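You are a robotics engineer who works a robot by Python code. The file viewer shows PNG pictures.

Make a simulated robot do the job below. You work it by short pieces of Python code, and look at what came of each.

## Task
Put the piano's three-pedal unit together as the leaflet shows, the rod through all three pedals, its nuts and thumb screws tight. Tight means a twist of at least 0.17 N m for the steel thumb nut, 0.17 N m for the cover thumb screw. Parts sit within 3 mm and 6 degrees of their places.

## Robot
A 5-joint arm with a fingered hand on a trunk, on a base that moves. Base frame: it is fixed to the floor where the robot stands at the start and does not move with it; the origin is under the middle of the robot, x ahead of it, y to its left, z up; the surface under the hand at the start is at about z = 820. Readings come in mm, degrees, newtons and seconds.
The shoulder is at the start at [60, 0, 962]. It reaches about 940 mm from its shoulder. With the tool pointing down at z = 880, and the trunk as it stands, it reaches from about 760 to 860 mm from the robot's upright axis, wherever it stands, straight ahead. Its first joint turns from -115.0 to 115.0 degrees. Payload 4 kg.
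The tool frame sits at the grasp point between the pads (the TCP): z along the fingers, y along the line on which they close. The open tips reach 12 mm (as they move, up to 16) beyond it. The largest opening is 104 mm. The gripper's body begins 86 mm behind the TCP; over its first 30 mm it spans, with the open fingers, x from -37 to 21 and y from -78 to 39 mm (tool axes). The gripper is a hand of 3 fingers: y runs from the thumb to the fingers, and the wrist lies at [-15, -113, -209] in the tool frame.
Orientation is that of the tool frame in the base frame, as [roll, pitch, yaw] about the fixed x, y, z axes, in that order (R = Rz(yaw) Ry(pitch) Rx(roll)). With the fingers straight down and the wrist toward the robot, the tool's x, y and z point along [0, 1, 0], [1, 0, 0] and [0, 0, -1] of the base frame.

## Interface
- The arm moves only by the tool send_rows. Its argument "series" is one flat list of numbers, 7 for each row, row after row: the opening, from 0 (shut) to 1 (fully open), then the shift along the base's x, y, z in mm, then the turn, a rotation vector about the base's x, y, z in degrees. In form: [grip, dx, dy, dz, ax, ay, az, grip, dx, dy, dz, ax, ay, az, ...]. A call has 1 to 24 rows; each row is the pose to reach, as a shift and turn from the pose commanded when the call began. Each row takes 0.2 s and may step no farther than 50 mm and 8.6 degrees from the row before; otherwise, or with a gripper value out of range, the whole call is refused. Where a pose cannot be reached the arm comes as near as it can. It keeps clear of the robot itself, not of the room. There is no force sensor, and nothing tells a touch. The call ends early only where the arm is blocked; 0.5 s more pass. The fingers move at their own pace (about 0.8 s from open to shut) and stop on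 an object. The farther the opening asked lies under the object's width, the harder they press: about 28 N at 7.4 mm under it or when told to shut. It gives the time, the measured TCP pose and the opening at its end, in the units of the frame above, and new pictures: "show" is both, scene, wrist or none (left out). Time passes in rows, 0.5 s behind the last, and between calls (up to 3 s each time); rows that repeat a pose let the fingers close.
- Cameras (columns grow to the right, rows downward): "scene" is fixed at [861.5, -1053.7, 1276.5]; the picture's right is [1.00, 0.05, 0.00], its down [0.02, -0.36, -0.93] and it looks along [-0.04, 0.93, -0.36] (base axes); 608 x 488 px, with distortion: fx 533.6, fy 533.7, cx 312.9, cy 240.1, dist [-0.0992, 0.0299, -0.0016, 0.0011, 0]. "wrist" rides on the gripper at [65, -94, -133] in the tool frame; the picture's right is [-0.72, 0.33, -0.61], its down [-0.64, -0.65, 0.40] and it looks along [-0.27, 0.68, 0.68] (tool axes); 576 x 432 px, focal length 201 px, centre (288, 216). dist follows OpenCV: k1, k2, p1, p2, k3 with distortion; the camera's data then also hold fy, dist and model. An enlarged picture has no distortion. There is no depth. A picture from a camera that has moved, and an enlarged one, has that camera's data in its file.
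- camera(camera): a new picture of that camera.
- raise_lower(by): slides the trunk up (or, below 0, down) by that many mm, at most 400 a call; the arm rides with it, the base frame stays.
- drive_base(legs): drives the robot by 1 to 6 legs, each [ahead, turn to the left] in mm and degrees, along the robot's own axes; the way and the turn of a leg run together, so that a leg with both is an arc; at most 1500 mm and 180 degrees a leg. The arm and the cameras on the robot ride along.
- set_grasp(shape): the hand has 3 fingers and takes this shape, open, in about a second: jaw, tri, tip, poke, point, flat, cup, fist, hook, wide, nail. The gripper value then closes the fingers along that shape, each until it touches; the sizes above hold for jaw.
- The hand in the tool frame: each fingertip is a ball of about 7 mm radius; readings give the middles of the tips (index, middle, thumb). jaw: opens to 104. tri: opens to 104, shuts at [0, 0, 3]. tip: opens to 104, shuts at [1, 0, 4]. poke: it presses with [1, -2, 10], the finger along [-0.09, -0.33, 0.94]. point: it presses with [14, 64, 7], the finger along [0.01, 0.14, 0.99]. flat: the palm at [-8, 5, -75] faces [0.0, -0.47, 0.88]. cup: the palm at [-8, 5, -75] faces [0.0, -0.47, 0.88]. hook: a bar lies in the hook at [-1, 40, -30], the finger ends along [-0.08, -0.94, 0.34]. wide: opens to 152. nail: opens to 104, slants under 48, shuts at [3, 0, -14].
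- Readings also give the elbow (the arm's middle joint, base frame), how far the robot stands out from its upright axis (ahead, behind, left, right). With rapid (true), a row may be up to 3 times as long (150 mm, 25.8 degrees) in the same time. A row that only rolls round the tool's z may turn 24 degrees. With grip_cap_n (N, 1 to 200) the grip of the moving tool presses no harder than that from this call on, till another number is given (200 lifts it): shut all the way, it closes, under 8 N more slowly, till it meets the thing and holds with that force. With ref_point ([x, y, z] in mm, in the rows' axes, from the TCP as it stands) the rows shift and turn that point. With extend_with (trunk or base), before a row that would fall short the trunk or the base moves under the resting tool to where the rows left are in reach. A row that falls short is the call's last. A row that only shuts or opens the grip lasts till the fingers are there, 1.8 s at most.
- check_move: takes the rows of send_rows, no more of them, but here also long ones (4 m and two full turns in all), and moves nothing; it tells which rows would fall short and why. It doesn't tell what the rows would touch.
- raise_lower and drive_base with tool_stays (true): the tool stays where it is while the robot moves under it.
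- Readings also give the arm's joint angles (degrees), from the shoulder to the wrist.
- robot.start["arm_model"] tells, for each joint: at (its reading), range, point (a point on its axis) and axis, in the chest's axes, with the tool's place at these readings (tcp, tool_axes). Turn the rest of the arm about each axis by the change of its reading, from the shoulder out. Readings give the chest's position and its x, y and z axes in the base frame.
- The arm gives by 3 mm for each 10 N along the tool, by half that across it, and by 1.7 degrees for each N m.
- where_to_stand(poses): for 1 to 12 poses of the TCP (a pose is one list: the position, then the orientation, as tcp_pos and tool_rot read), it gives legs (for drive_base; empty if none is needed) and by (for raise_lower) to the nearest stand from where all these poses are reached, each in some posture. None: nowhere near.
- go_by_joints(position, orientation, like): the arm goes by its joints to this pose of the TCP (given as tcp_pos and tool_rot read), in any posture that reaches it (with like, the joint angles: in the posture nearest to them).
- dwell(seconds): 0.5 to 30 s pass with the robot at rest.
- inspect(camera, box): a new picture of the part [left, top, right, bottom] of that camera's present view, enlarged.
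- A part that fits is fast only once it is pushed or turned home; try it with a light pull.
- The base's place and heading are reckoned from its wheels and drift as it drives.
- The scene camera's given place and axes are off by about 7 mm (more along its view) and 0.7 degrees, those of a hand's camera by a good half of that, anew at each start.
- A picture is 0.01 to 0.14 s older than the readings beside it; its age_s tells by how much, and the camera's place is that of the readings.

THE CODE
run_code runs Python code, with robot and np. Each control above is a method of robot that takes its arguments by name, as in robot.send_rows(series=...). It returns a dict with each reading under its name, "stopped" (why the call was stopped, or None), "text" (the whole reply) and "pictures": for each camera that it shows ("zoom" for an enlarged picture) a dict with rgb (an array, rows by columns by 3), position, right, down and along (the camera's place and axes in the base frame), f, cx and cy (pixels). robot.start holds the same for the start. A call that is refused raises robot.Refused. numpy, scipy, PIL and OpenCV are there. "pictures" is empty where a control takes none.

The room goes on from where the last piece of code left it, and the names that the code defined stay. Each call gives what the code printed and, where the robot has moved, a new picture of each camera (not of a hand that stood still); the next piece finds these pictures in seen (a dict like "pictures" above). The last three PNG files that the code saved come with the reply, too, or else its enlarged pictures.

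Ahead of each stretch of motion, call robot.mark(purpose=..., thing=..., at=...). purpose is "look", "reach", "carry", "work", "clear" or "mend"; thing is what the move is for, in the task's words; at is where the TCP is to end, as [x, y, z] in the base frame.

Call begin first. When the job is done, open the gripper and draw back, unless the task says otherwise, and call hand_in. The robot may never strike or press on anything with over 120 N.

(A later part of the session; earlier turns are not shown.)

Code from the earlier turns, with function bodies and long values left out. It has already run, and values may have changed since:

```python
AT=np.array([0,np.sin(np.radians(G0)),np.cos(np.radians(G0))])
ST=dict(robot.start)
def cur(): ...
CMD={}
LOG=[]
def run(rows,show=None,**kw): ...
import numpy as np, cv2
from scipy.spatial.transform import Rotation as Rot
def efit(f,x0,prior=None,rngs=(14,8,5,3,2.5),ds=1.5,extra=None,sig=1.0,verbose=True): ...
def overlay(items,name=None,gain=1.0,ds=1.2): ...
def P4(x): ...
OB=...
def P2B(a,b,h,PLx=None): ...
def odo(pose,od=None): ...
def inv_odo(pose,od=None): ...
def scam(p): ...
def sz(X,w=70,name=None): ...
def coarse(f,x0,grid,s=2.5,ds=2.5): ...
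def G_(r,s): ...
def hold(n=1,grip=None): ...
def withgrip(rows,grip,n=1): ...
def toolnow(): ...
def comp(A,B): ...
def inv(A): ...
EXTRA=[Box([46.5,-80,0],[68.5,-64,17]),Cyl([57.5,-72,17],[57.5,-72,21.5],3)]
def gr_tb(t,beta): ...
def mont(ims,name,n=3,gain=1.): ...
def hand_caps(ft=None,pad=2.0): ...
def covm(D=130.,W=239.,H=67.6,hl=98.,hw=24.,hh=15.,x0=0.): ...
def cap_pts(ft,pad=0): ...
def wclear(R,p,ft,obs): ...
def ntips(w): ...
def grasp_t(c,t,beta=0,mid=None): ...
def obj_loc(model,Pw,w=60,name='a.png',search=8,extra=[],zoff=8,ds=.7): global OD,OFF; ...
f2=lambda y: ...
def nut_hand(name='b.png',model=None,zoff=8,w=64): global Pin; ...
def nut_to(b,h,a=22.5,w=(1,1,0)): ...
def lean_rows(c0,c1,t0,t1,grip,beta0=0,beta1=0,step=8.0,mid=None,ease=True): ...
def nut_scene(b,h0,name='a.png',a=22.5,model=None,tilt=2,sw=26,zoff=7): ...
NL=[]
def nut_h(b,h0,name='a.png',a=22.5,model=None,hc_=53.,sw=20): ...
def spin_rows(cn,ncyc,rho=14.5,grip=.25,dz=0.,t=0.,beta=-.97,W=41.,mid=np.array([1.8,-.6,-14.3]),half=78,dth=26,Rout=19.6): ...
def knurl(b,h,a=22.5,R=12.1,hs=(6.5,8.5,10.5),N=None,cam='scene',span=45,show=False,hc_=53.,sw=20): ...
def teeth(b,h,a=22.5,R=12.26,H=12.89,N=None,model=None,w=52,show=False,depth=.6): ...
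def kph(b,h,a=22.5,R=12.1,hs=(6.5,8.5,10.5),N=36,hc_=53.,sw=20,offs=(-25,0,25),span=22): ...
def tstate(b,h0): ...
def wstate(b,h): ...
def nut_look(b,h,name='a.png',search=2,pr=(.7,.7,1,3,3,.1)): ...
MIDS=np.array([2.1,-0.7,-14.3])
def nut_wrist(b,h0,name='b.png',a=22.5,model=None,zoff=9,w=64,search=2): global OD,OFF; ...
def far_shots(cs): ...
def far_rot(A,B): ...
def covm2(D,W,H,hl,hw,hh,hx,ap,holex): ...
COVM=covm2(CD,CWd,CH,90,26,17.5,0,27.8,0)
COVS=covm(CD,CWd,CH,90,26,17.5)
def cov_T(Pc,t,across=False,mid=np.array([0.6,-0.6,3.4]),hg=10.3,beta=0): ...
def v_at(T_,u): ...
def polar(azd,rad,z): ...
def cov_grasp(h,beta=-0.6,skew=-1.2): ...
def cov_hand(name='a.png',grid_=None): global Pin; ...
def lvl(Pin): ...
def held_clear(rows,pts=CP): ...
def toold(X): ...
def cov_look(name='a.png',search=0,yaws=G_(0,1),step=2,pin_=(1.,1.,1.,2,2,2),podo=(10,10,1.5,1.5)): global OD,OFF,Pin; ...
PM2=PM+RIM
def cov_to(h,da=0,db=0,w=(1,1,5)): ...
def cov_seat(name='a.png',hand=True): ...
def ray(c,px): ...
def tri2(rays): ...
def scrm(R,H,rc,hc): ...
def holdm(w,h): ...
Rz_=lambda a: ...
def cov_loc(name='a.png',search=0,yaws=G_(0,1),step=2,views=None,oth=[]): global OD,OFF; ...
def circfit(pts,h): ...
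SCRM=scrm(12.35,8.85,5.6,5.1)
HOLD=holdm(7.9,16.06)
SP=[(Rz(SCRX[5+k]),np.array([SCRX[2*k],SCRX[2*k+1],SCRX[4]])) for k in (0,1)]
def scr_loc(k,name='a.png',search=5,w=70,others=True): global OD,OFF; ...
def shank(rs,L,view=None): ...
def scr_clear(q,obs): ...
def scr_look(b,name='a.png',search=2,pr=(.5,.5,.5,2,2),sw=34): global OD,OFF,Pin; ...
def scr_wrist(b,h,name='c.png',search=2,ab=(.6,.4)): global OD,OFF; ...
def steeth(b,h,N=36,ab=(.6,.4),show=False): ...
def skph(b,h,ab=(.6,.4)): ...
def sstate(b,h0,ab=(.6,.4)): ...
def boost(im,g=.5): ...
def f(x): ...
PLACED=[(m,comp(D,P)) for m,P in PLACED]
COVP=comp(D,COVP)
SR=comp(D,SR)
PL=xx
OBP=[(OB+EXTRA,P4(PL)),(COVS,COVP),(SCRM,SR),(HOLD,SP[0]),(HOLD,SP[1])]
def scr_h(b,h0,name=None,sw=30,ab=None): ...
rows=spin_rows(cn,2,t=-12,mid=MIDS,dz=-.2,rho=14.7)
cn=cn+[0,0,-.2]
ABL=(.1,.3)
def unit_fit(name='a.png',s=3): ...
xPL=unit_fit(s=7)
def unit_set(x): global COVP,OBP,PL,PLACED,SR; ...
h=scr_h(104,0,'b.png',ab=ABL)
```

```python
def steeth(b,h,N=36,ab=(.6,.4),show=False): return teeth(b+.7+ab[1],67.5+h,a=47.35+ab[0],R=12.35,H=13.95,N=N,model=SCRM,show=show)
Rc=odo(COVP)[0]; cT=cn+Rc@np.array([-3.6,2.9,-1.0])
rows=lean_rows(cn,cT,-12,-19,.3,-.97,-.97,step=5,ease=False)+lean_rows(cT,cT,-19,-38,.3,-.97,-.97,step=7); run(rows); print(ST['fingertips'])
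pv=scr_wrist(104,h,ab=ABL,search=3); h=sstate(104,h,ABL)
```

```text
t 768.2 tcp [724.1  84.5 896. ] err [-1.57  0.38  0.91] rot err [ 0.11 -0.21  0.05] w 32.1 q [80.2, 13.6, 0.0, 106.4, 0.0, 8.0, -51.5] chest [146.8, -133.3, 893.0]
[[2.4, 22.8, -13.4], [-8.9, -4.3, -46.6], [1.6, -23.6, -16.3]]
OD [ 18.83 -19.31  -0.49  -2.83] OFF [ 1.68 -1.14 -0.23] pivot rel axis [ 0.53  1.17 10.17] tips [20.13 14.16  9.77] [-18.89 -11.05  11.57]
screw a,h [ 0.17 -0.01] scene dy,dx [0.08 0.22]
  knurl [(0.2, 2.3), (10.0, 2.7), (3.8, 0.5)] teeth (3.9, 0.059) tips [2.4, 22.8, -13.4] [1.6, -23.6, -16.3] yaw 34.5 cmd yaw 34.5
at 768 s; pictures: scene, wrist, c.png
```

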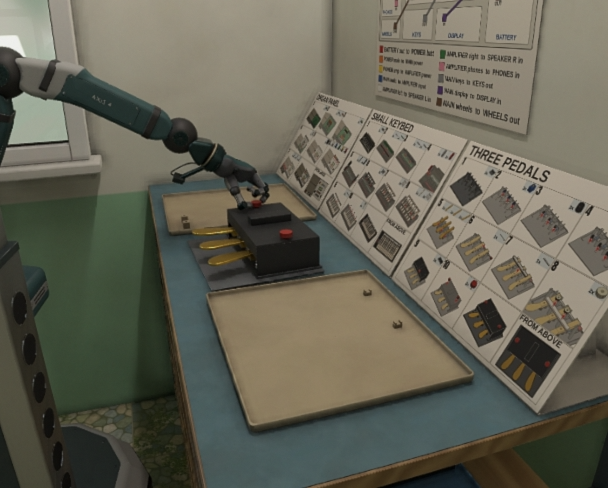

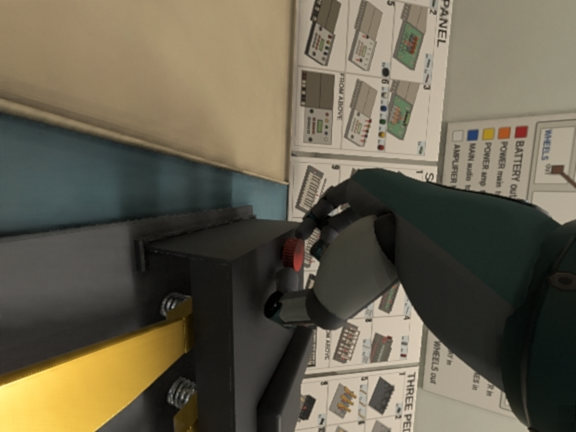

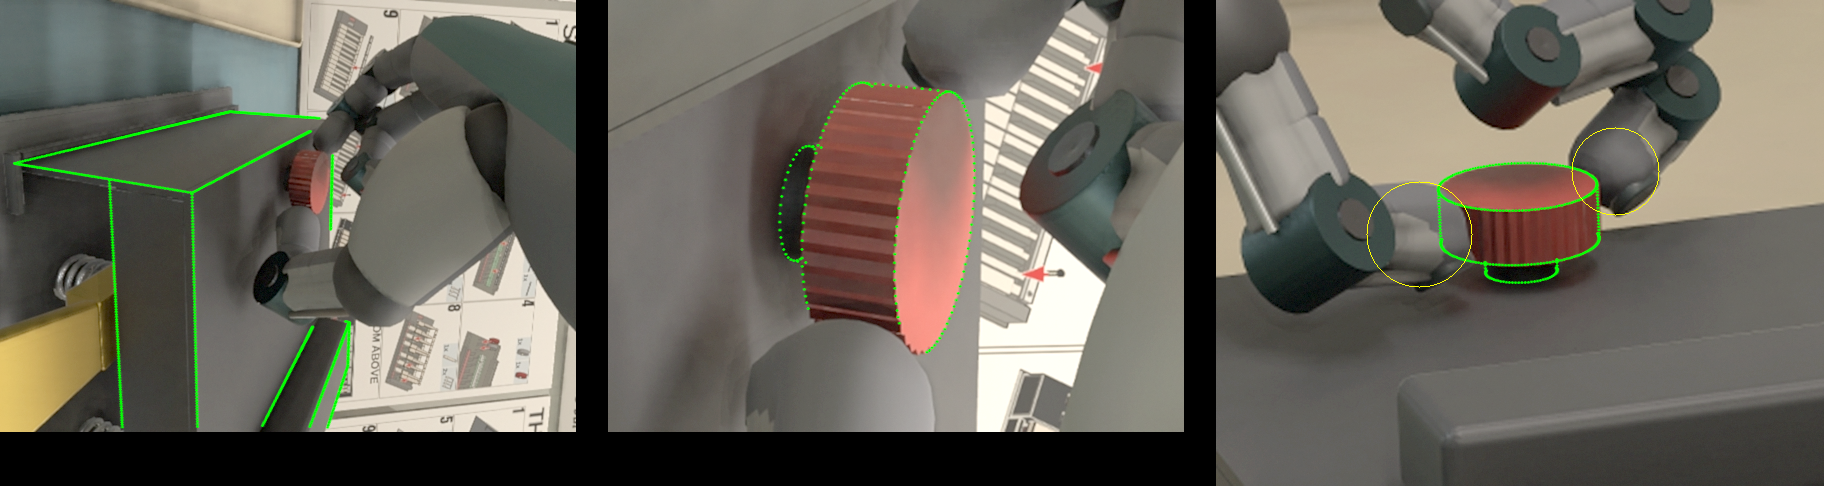

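```python
c2=cT+Rc@np.array([-.3,-.6,0]); p,g_,r_,R=grasp_t(c2,-38,-.97,MIDS); cT=c2
run([(.3,p,R,g_,r_)]+[(0,p,R,g_,r_)]*2,grip_cap_n=28); h=sstate(104,h,ABL)
t0=-38
for t1 in (-14,-8,10,16):
    run(lean_rows(cT,cT,t0,t1,0,-.97,-.97,step=6.5,ease=False)); t0=t1; h=sstate(104,h,ABL)
mont(NL[-6:],'a.png',n=2,gain=1.3)
```

```text
t 769.9 tcp [724.7  84.1 896.5] err [-0.9   0.66  1.41] rot err [ 0.17 -0.13  0.03] w 17.9 q [80.4, 13.6, 0.0, 106.3, 0.0, 8.2, -51.5] chest [146.7, -133.2, 893.0]
screw a,h [ 0.18 -0.03] scene dy,dx [0.15 0.2 ]
  knurl [(7.0, 0.6), (9.6, 2.3), (5.3, 0.2)] teeth (3.3, 0.044) tips [4.4, 16.1, -13.0] [3.3, -18.2, -14.9] yaw 34.4 cmd yaw 34.4
t 771.5 tcp [720.1  84.6 894.7] err [-0.13  0.08  3.  ] rot err [ 0.15 -0.25  0.12] w 17.6 q [81.8, 17.6, 0.0, 95.7, 0.0, 26.2, -22.1] chest [146.8, -133.5, 893.0]
screw a,h [ 0.13 -0.02] scene dy,dx [0.15 0.24]
  knurl [(0.6, 3.1), (0.6, 1.7), (5.7, 0.2)] teeth (4.5, 0.064) tips [3.3, 16.0, -13.7] [0.7, -17.8, -13.8] yaw 11.6 cmd yaw 11.5
t 772.2 tcp [718.1  86.1 893.4] err [-0.95  0.75  2.2 ] rot err [ 0.13 -0.29  0.33] w 17.6 q [82.3, 18.1, 0.0, 94.7, 0.0, 28.2, -13.0] chest [147.1, -133.5, 893.0]
screw a,h [ 0.05 -0.02] scene dy,dx [0.17 0.24]
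  knurl [(5.7, 3.6), (5.8, 1.4), (2.3, 0.1)] teeth (0.1, 0.077) tips [3.3, 16.0, -13.7] [-1.0, -17.5, -13.4] yaw 4.2 cmd yaw 3.8
t 773.5 tcp [717.5  89.3 891.8] err [0.07 0.22 1.18] rot err [ 0.01 -0.31  0.14] w 17.5 q [83.6, 17.1, 0.0, 97.3, 0.0, 26.2, 15.8] chest [147.1, -133.9, 893.0]
screw a,h [ 0.   -0.02] scene dy,dx [0.18 0.24]
  knurl [(1.4, 3.8), (2.0, 0.6), (6.2, 2.4)] teeth (5.5, 0.043) tips [3.3, 16.0, -13.7] [-0.3, -17.1, -14.9] yaw -20.2 cmd yaw -20.4
t 774.5 tcp [718.  90. 891.] err [ 0.36 -0.45  0.26] rot err [-0.02 -0.18  0.18] w 17.5 q [83.9, 16.2, 0.0, 99.6, 0.0, 23.2, 24.7] chest [146.7, -134.0, 893.0]
screw a,h [-0.   -0.02] scene dy,dx [0.18 0.26]
  knurl [(6.3, 3.6), (1.6, 1.3), (1.1, 2.2)] teeth (0.3, 0.071) tips [3.3, 16.0, -13.7] [-2.6, -17.2, -14.4] yaw -27.4 cmd yaw -27.6
at 774 s; pictures: scene, wrist, a.png
```

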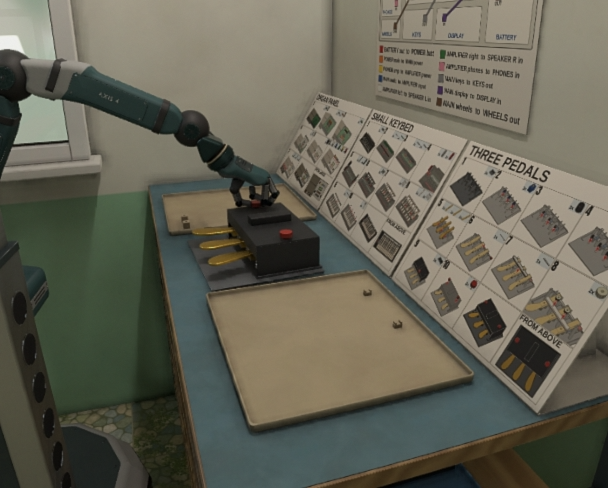

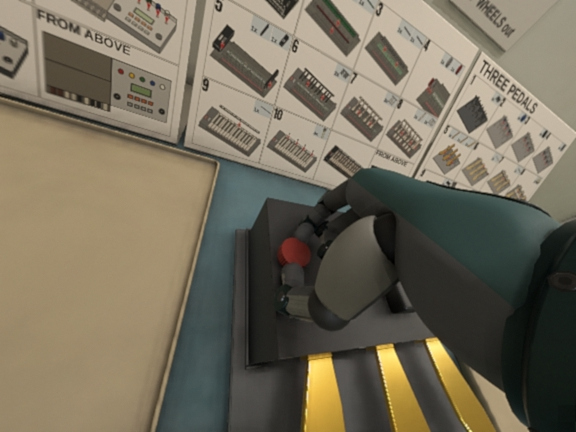

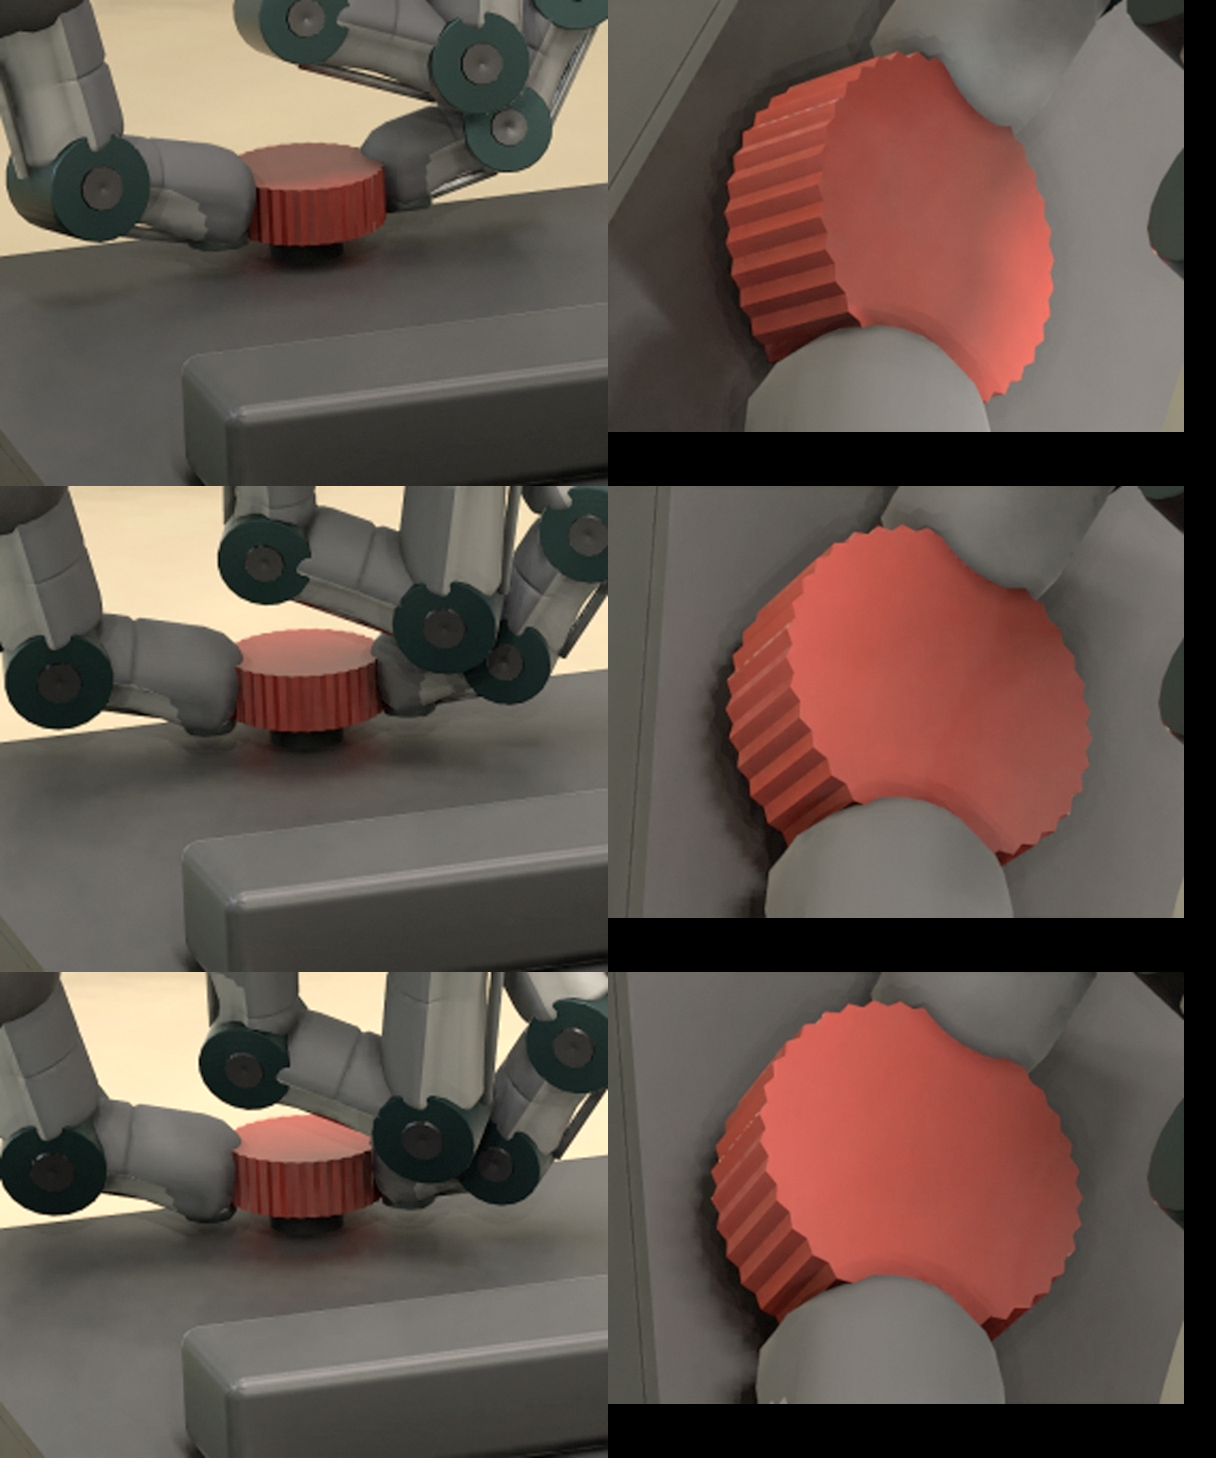

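```python
FC=[(330,50),(240,70),(430,100),(100,50)]
A=far_shots(FC); run(hold(2,.29)); B=far_shots(FC); w=far_rot(A,B); h=sstate(104,h,ABL); pv=scr_wrist(104,h,ab=ABL)
cU=cT-Rc@np.array([pv[0],pv[1],0])*.6+[0,0,np.clip(10.2-pv[2],-.6,.6)]
rows=lean_rows(cT,cU,16,-32,.29,-.97,-.97,step=8.3); rows=withgrip(rows,0,3); run(rows); h=sstate(104,h,ABL)
t0=-32
for t1 in (-22,-15,-8,-1):
    run(lean_rows(cU,cU,t0,t1,0,-.97,-.97,step=6,ease=False)); t0=t1; h=sstate(104,h,ABL)
mont(NL[-6:],'a.png',n=2,gain=1.3)
```

```text
t 775.6 tcp [717.9  92.  890.5] err [ 0.26  1.55 -0.24] rot err [0.   0.01 0.04] w 31.0 q [84.0, 16.3, 0.0, 99.5, 0.0, 23.5, 25.0] chest [146.8, -133.2, 893.0]
  shift px [  0.38 -11.05] 40 dir [ 0.59 -0.39 -0.71]
  shift px [-2.38 -7.53] 40 dir [ 0.59 -0.39 -0.71]
  shift px [  4.28 -13.36] 38 dir [ 0.59 -0.39 -0.71]
  shift px [-8.1  -0.77] 40 dir [ 0.59 -0.39 -0.71]
hand was turned by (deg, base axes) [-0.29 -0.26  0.24]
screw a,h [0.05 0.02] scene dy,dx [0.1  0.24]
  knurl [(5.5, 1.4), (0.5, 1.5), (9.9, 2.4)] teeth (8.8, 0.076) tips [1.8, 22.9, -13.3] [1.5, -24.3, -14.8] yaw -27.6 cmd yaw -27.6
OD [ 20.4  -19.79   0.12  -2.68] OFF [ 0.37 -0.97 -0.24] pivot rel axis [0.86 0.86 9.58] tips [ 21.7  -10.24   8.93] [-20.32  11.31   9.5 ]
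t 780.0 tcp [724.1  83.3 894.8] err [0.07 0.52 0.15] rot err [-0.03  0.02  0.03] w 17.7 q [80.7, 14.7, 0.0, 103.1, 0.0, 14.0, -45.4] chest [147.0, -133.1, 893.0]
screw a,h [ 0.16 -0.06] scene dy,dx [0.16 0.22]
  knurl [(5.7, 1.0), (5.6, 2.3), (1.1, 0.7)] teeth (9.7, 0.063) tips [2.9, 15.7, -13.3] [0.5, -16.8, -15.5] yaw 29.9 cmd yaw 29.9
t 780.9 tcp [720.8  84.4 892.7] err [-0.93  1.27 -0.5 ] rot err [-0.07 -0.38  0.32] w 17.5 q [81.3, 16.4, 0.0, 98.6, 0.0, 21.5, -33.5] chest [147.7, -132.4, 891.6]
screw a,h [ 0.08 -0.06] scene dy,dx [0.17 0.23]
  knurl [(6.2, 1.8), (6.3, 2.0), (5.8, 0.3)] teeth (1.1, 0.062) tips [3.7, 16.2, -14.2] [0.5, -16.8, -15.5] yaw 20.9 cmd yaw 20.6
t 781.9 tcp [719.8  84.8 893.2] err [-0.35  1.07  0.8 ] rot err [ 0.07 -0.29  0.13] w 17.2 q [81.8, 17.5, 0.0, 96.1, 0.0, 25.7, -23.4] chest [148.0, -132.8, 891.6]
screw a,h [ 0.06 -0.04] scene dy,dx [0.17 0.25]
  knurl [(6.9, 2.5), (6.8, 2.0), (7.1, 0.1)] teeth (0.8, 0.068) tips [3.7, 16.2, -14.2] [-1.0, -16.7, -15.4] yaw 12.7 cmd yaw 12.6
t 782.6 tcp [719.1  86.  892.5] err [0.34 1.32 0.7 ] rot err [ 0.26 -0.34  0.13] w 17.2 q [82.3, 18.1, 0.0, 94.9, 0.0, 28.0, -12.6] chest [146.8, -134.5, 892.1]
screw a,h [ 0.13 -0.03] scene dy,dx [0.17 0.22]
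  knurl [(9.0, 3.6), (8.6, 1.6), (3.6, 1.3)] teeth (3.9, 0.068) tips [3.7, 16.2, -14.2] [-0.8, -16.5, -15.2] yaw 3.9 cmd yaw 3.8
t 783.5 tcp [717.2  87.5 891.9] err [-0.53  1.53  0.49] rot err [ 0.09 -0.32  0.03] w 17.2 q [82.8, 18.2, 0.0, 94.7, 0.0, 28.7, -1.6] chest [146.5, -134.6, 892.1]
screw a,h [ 0.05 -0.03] scene dy,dx [0.18 0.25]
  knurl [(1.8, 4.7), (1.6, 0.9), (5.8, 1.2)] teeth (5.7, 0.065) tips [3.7, 16.2, -14.2] [-0.8, -16.5, -15.2] yaw -5.6 cmd yaw -5.6
at 783 s; pictures: scene, wrist, c.png, a.png
```

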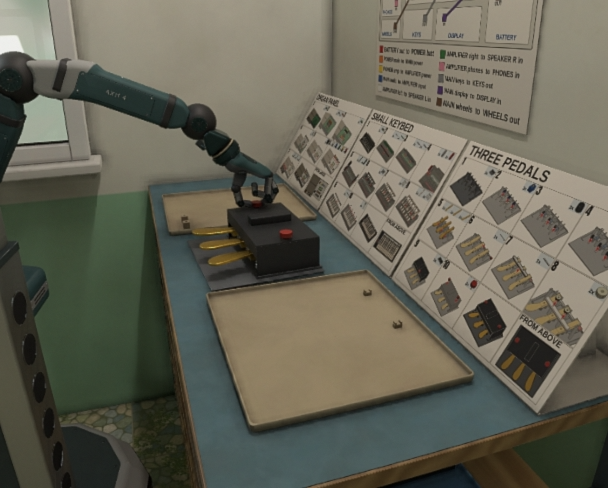

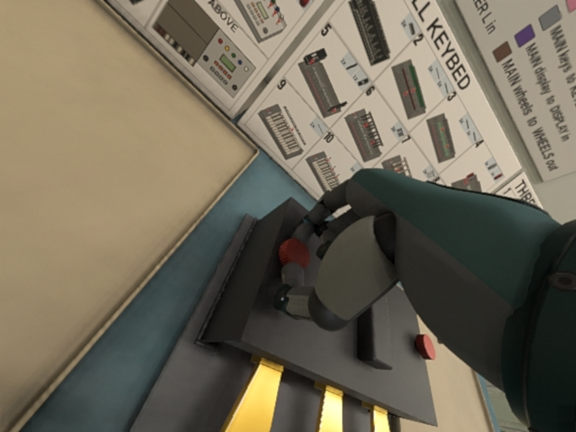

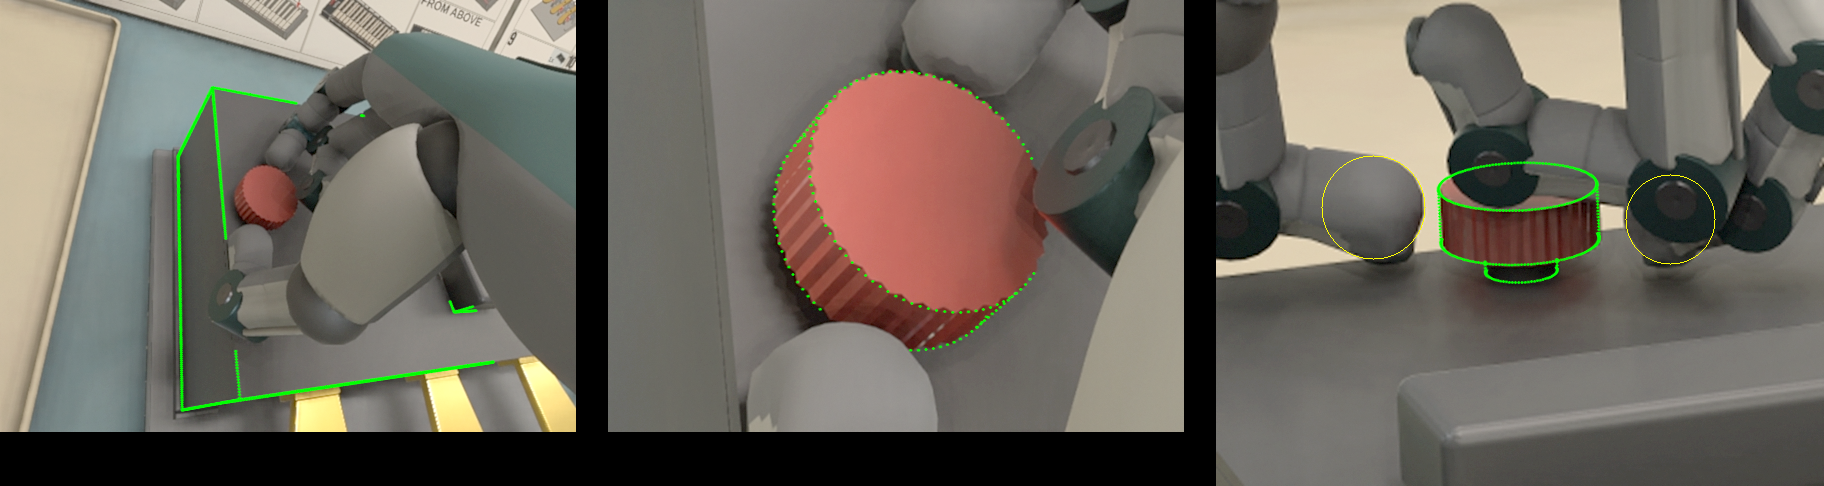

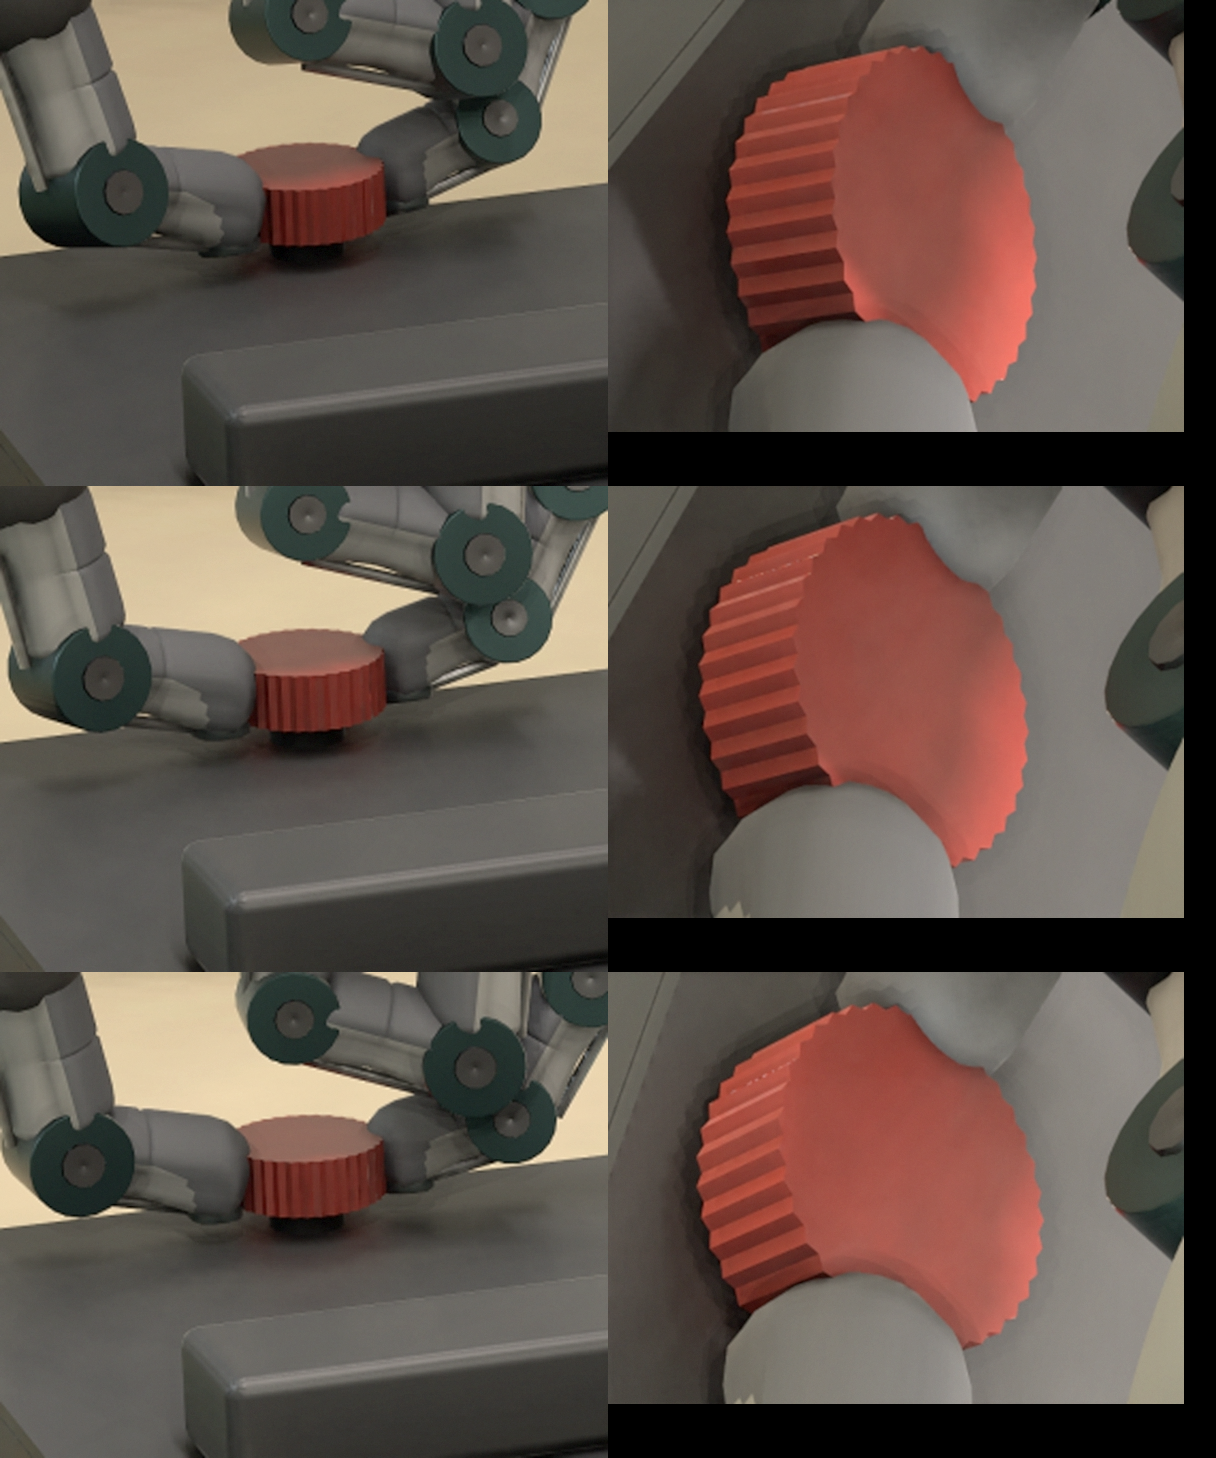

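```python
for t1 in (5,11,17):
    run(lean_rows(cU,cU,t0,t1,0,-.97,-.97,step=6,ease=False)); t0=t1; h=sstate(104,h,ABL)
mont(NL[-6:],'a.png',n=2,gain=1.3)
```

```text
t 784.2 tcp [718.2  89.3 891.6] err [0.96 2.04 0.36] rot err [-0.07 -0.24  0.17] w 17.5 q [83.2, 17.7, 0.0, 95.7, 0.0, 28.1, 8.0] chest [146.8, -134.2, 892.1]
screw a,h [ 0.04 -0.03] scene dy,dx [0.17 0.24]
  knurl [(5.3, 3.8), (5.8, 0.5), (0.1, 1.3)] teeth (9.5, 0.068) tips [3.7, 16.2, -14.2] [0.4, -17.3, -14.3] yaw -13.6 cmd yaw -13.8
t 784.9 tcp [718.   91.3 891.3] err [0.85 2.66 0.07] rot err [ 0.   -0.5   0.34] w 17.5 q [83.6, 16.9, 0.0, 97.7, 0.0, 25.6, 17.3] chest [146.7, -134.2, 892.1]
screw a,h [ 0.04 -0.04] scene dy,dx [0.17 0.25]
  knurl [(6.2, 3.5), (7.3, 0.3), (1.0, 1.7)] teeth (0.3, 0.072) tips [3.1, 15.3, -12.6] [-0.3, -17.6, -14.8] yaw -21.3 cmd yaw -21.6
t 785.8 tcp [718.1  89.8 891.6] err [ 0.68 -0.21  0.22] rot err [-0.23 -0.25  0.21] w 17.5 q [84.0, 15.9, 0.0, 100.3, 0.0, 22.4, 26.1] chest [146.6, -134.3, 892.1]
screw a,h [ 0.07 -0.02] scene dy,dx [0.19 0.24]
  knurl [(10.0, 1.7), (4.6, 1.4), (4.7, 2.2)] teeth (3.7, 0.068) tips [4.9, 15.2, -12.5] [2.4, -18.4, -13.7] yaw -28.6 cmd yaw -28.8
at 786 s; pictures: scene, wrist, a.png
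```

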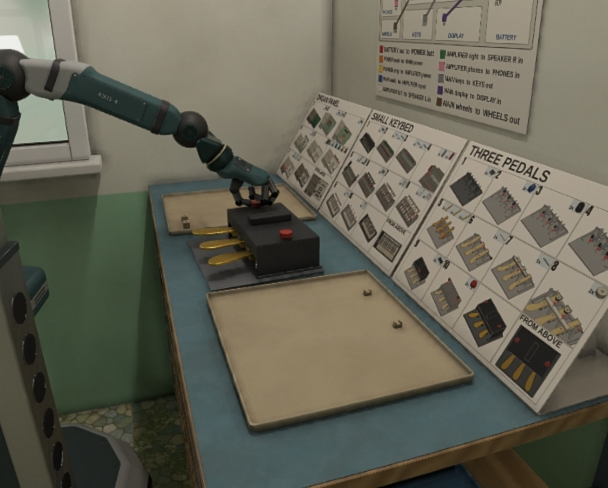

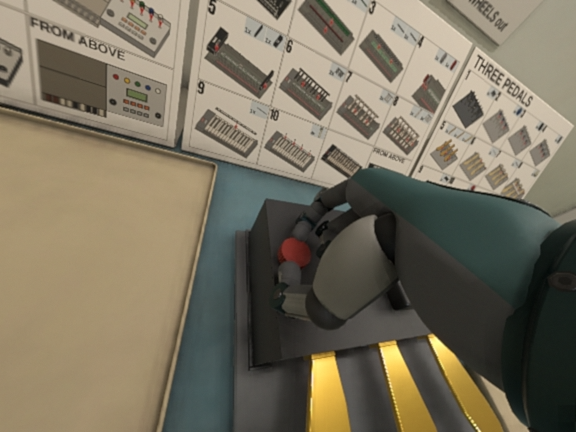

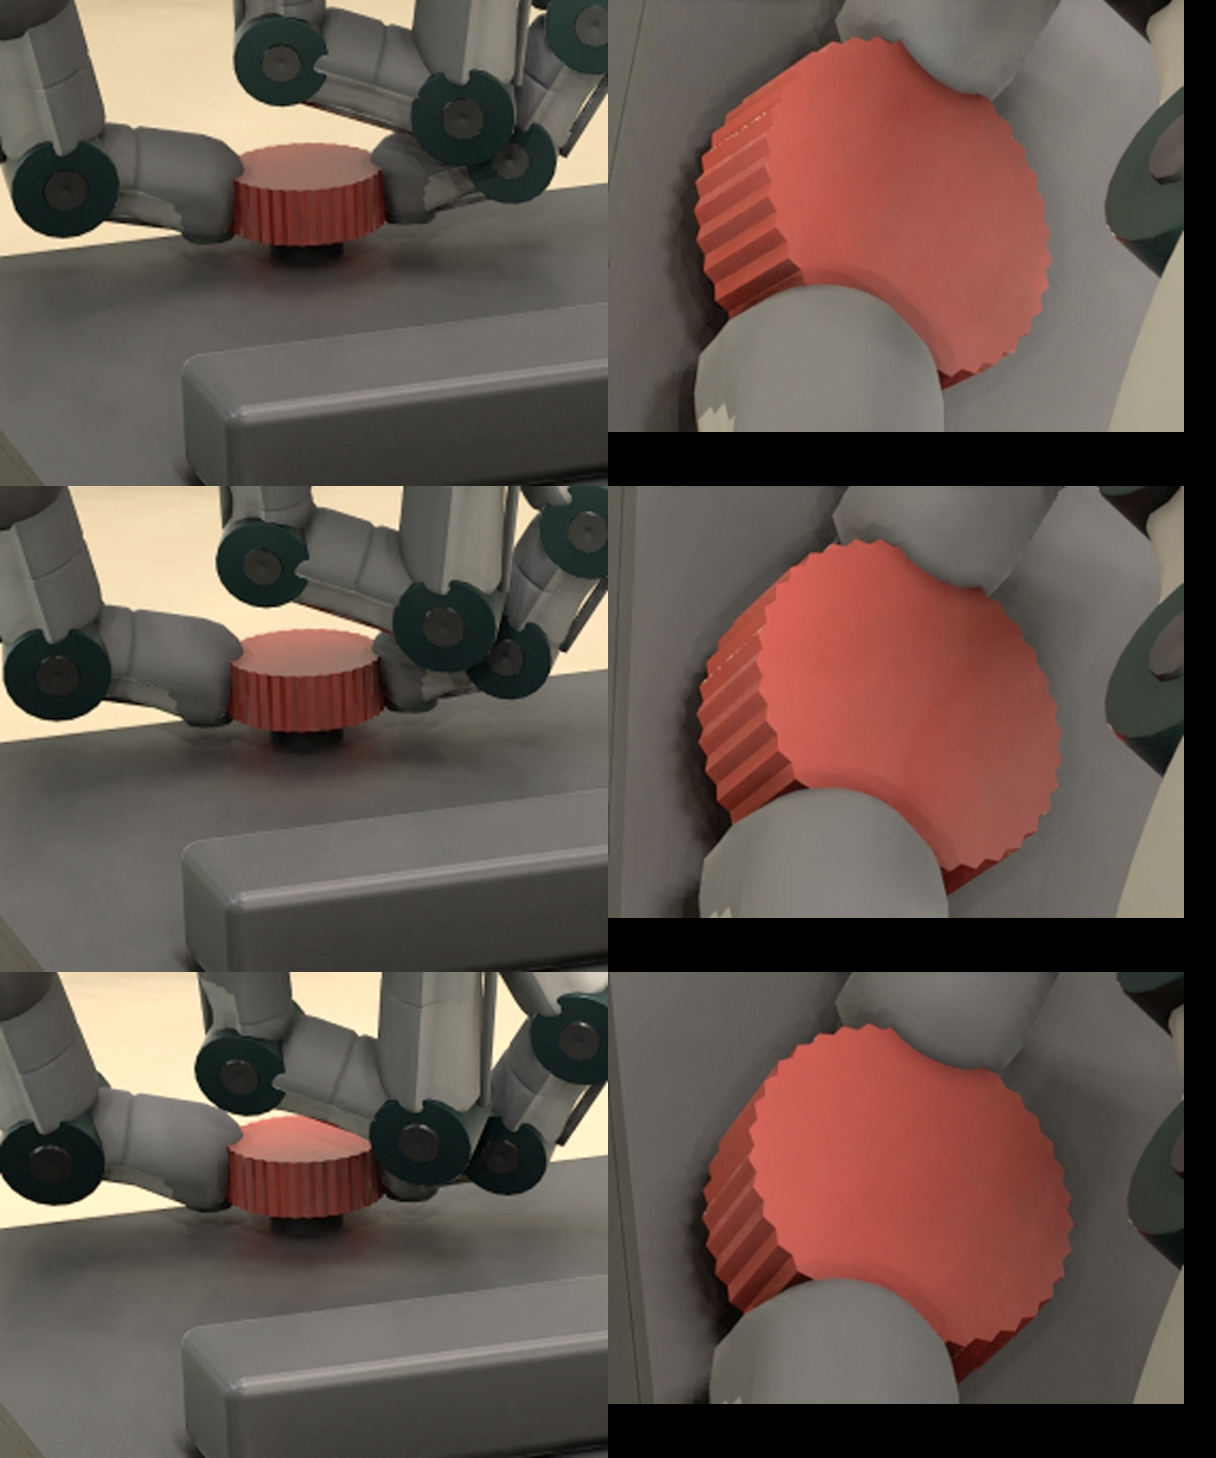

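```python
A=far_shots(FC); R_l=cur()[1]; p_l=cur()[0]; ql=list(ST['joint angles'])
run(hold(2,.29)); B=far_shots(FC); w=far_rot(A,B); h=sstate(104,h,ABL)
print('by readings',np.degrees(Rot.from_matrix(R_l@cur()[1].T).as_rotvec()),p_l-cur()[0],np.array(ql)-ST['joint angles'],'roll axis',CMD['R']@AT,'pinch axis',CMD['R'][:,1])
mont([a['rgb'] for a in A]+[a['rgb'] for a in B],'a.png',n=4)
```

```text
t 787.9 tcp [717.7  89.7 891.6] err [ 0.28 -0.31  0.22] rot err [ 0.12  0.09 -0.17] w 29.9 q [84.1, 16.0, 0.0, 100.0, 0.0, 23.0, 26.4] chest [146.4, -134.1, 892.1]
  shift px [ -2.79 -14.82] 40 dir [ 0.59 -0.39 -0.71]
  shift px [ -6.48 -13.35] 39 dir [ 0.59 -0.39 -0.71]
  shift px [  1.4  -15.91] 37 dir [ 0.59 -0.39 -0.71]
  shift px [-13.4   -8.59] 38 dir [ 0.59 -0.39 -0.71]
hand was turned by (deg, base axes) [-0.16 -0.34  0.36]
screw a,h [0.05 0.02] scene dy,dx [0.11 0.23]
  knurl [(1.3, 0.1), (5.0, 1.6), (4.8, 2.1)] teeth (3.6, 0.076) tips [2.0, 23.6, -12.5] [1.8, -23.1, -14.9] yaw -29.0 cmd yaw -28.8
by readings [-0.35 -0.34  0.38] [0.4 0.1 0. ] [-0.1 -0.1  0.   0.3  0.  -0.6 -0.3] roll axis [ 0.64  0.15 -0.75] pinch axis [ 0.99 -0.13  0.02]
at 788 s; pictures: scene, wrist
```

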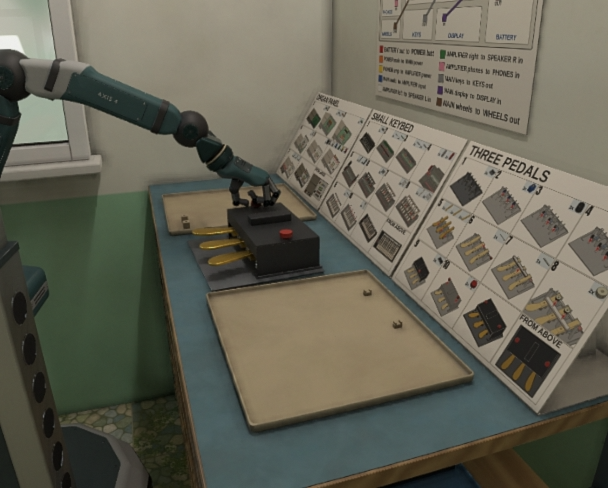

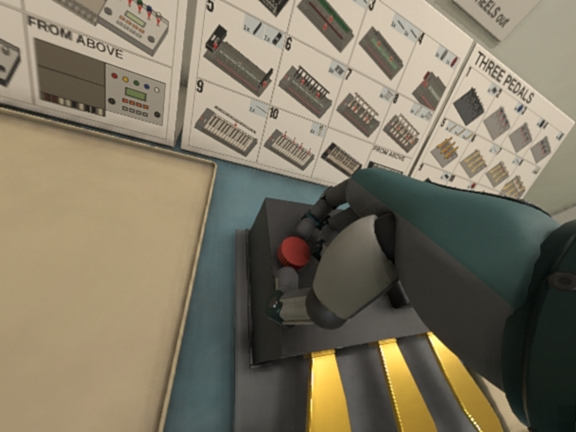

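```python
S={'R1':[(-12,-19.0),(-6,-9.9),(12,19.0),(18,28.0),(25,37.0)],'R2':[(-16,-24.6),(-10,-15.7),(-4,-6.2),(3,4.8),(10,15.9),(16,24.8),(22,33.4),(28,40.7)],'R3':[(-18,-27.7),(-12,-19.1),(-6,-9.9),(12,19.1),(18,28.0),(26,38.2)],
'R4':[(-20,-30.8),(-14,-21.9),(-8,-12.7),(-1,-1.7),(6,9.8),(13,20.3),(19,28.8),(25,36.9)],'R5':[(-22,-33.3),(-15,-23.7),(-9,-14.7),(-3,-5.1),(3,4.5),(9,13.8),(15,22.8)],
'L1':[(-14,-22.1),(-8,-13.0),(10,15.8),(16,24.7)],'L2':[(-22,-33.5),(-15,-23.4),(-8,-12.6),(-1,-1.6),(5,8.0),(11,17.3),(17,26.1)],'free':[(15,23.6),(16,25.0),(17,26.4),(25,37.0),(26,38.1),(-12,-19.1),(-40,-53.3),(-38,-51.5)]}
for k,v in S.items(): print(k,[round(gr_tb(t,-.97)[1]-q,2) for t,q in v])
print(type(LOG),len(LOG)); print(LOG[-1] if len(str(LOG[-1]))<1500 else str(LOG[-1])[:1500])
```

```text
R1 [np.float64(-0.05), np.float64(0.21), np.float64(0.05), np.float64(-0.19), np.float64(0.09)]
R2 [np.float64(-0.37), np.float64(-0.28), np.float64(-0.28), np.float64(0.07), np.float64(0.08), np.float64(0.17), np.float64(-0.16), np.float64(0.05)]
R3 [np.float64(-0.11), np.float64(0.05), np.float64(0.21), np.float64(-0.05), np.float64(-0.19), np.float64(0.13)]
R4 [np.float64(0.23), np.float64(-0.14), np.float64(-0.16), np.float64(0.08), np.float64(-0.11), np.float64(0.25), np.float64(0.4), np.float64(0.19)]
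R5 [np.float64(0.06), np.float64(0.19), np.float64(0.27), np.float64(0.23), np.float64(0.37), np.float64(0.63), np.float64(0.71)]
L1 [np.float64(0.06), np.float64(0.14), np.float64(0.18), np.float64(0.27)]
L2 [np.float64(0.26), np.float64(-0.11), np.float64(-0.26), np.float64(-0.02), np.float64(0.09), np.float64(0.22), np.float64(0.3)]
free [np.float64(-0.09), np.float64(-0.03), np.float64(-0.0), np.float64(0.09), np.float64(0.23), np.float64(0.05), np.float64(-0.26), np.float64(-0.11)]
<class 'list'> 0
Traceback (most recent call last):
  File "code412", line 5, in <module>
    print(type(LOG),len(LOG)); print(LOG[-1] if len(str(LOG[-1]))<1500 else str(LOG[-1])[:1500])
                                                        ~~~^^^^
IndexError: list index out of range
at 788 s; pictures: none, as the robot has not moved
```

```python
pv=scr_wrist(104,h,ab=ABL)
cV=cU-Rc@np.array([pv[0],pv[1],0])*.5+[0,0,np.clip(9.8-pv[2],-.5,.5)]
rows=lean_rows(cU,cV,17,-28,.29,-.97,-.97,step=8.3); rows=withgrip(rows,0,3); run(rows,grip_cap_n=200); h=sstate(104,h,ABL)
t0=-28
for t1 in (-14,-7,0,6):
    run(lean_rows(cV,cV,t0,t1,0,-.97,-.97,step=6.5,ease=False)); t0=t1; h=sstate(104,h,ABL); print('   roll lag',round(CMD['r']-ST['joint angles'][6],2))
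mont(NL[-6:],'a.png',n=2,gain=1.3)
```

```text
OD [ 21.96 -20.82   0.81  -2.56] OFF [-0.29  0.75 -1.28] pivot rel axis [-0.19 -0.06 10.53] tips [ 21.25 -11.55   9.16] [-19.97  10.47  10.67]
t 791.8 tcp [723.2  82.6 895.2] err [-0.01 -0.33  1.67] rot err [-0.07  0.06 -0.13] w 17.1 q [81.1, 15.5, 0.0, 100.9, 0.0, 17.7, -40.8] chest [147.3, -132.7, 892.3]
screw a,h [ 0.23 -0.05] scene dy,dx [0.17 0.21]
  knurl [(1.2, 2.3), (0.3, 2.1), (5.6, 0.7)] teeth (4.3, 0.069) tips [2.7, 15.0, -13.0] [2.8, -17.1, -15.5] yaw 26.4 cmd yaw 26.5
t 793.0 tcp [720.9  83.9 893.1] err [ 0.89 -0.01  1.3 ] rot err [ 0.02 -0.22 -0.03] w 16.7 q [82.0, 17.6, 0.0, 95.7, 0.0, 26.3, -21.9] chest [147.5, -133.1, 892.3]
screw a,h [ 0.17 -0.04] scene dy,dx [0.17 0.22]
  knurl [(0.9, 1.9), (0.4, 1.5), (6.0, 1.2)] teeth (5.4, 0.056) tips [4.2, 16.6, -12.9] [-0.8, -17.0, -14.8] yaw 11.4 cmd yaw 11.4
   roll lag -0.14
t 793.8 tcp [718.1  85.9 892.7] err [-0.56  0.99  1.47] rot err [ 0.22 -0.25  0.11] w 16.7 q [82.3, 18.2, 0.0, 94.7, 0.0, 28.2, -11.1] chest [147.0, -133.3, 891.7]
screw a,h [ 0.06 -0.03] scene dy,dx [0.18 0.23]
  knurl [(1.3, 3.7), (0.8, 1.4), (5.8, 1.6)] teeth (5.8, 0.064) tips [4.2, 16.6, -12.9] [-1.7, -16.9, -15.3] yaw 2.6 cmd yaw 2.4
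   roll lag -0.18
t 794.6 tcp [717.4  88.4 891.8] err [-0.3   2.16  0.93] rot err [ 0.3  -0.37  0.18] w 17.0 q [82.9, 18.1, 0.0, 94.9, 0.0, 28.6, 0.1] chest [146.6, -133.0, 891.7]
screw a,h [ 0.05 -0.04] scene dy,dx [0.17 0.22]
  knurl [(1.3, 4.5), (0.8, 0.7), (5.4, 1.1)] teeth (5.9, 0.065) tips [4.2, 16.6, -12.9] [-0.1, -17.7, -14.7] yaw -6.9 cmd yaw -7.1
   roll lag -0.1
t 795.4 tcp [716.7  89.7 890.9] err [-0.58  2.15  0.17] rot err [ 0.1  -0.01  0.15] w 16.4 q [83.4, 17.8, 0.0, 95.9, 0.0, 28.0, 9.8] chest [146.1, -133.5, 891.7]
screw a,h [ 0.06 -0.03] scene dy,dx [0.15 0.27]
  knurl [(0.7, 2.4), (5.9, 0.3), (5.5, 3.5)] teeth (4.7, 0.068) tips [6.8, 15.3, -14.6] [3.3, -16.7, -15.2] yaw -15.1 cmd yaw -15.3
   roll lag -0.11
at 795 s; pictures: scene, wrist, c.png, a.png
```

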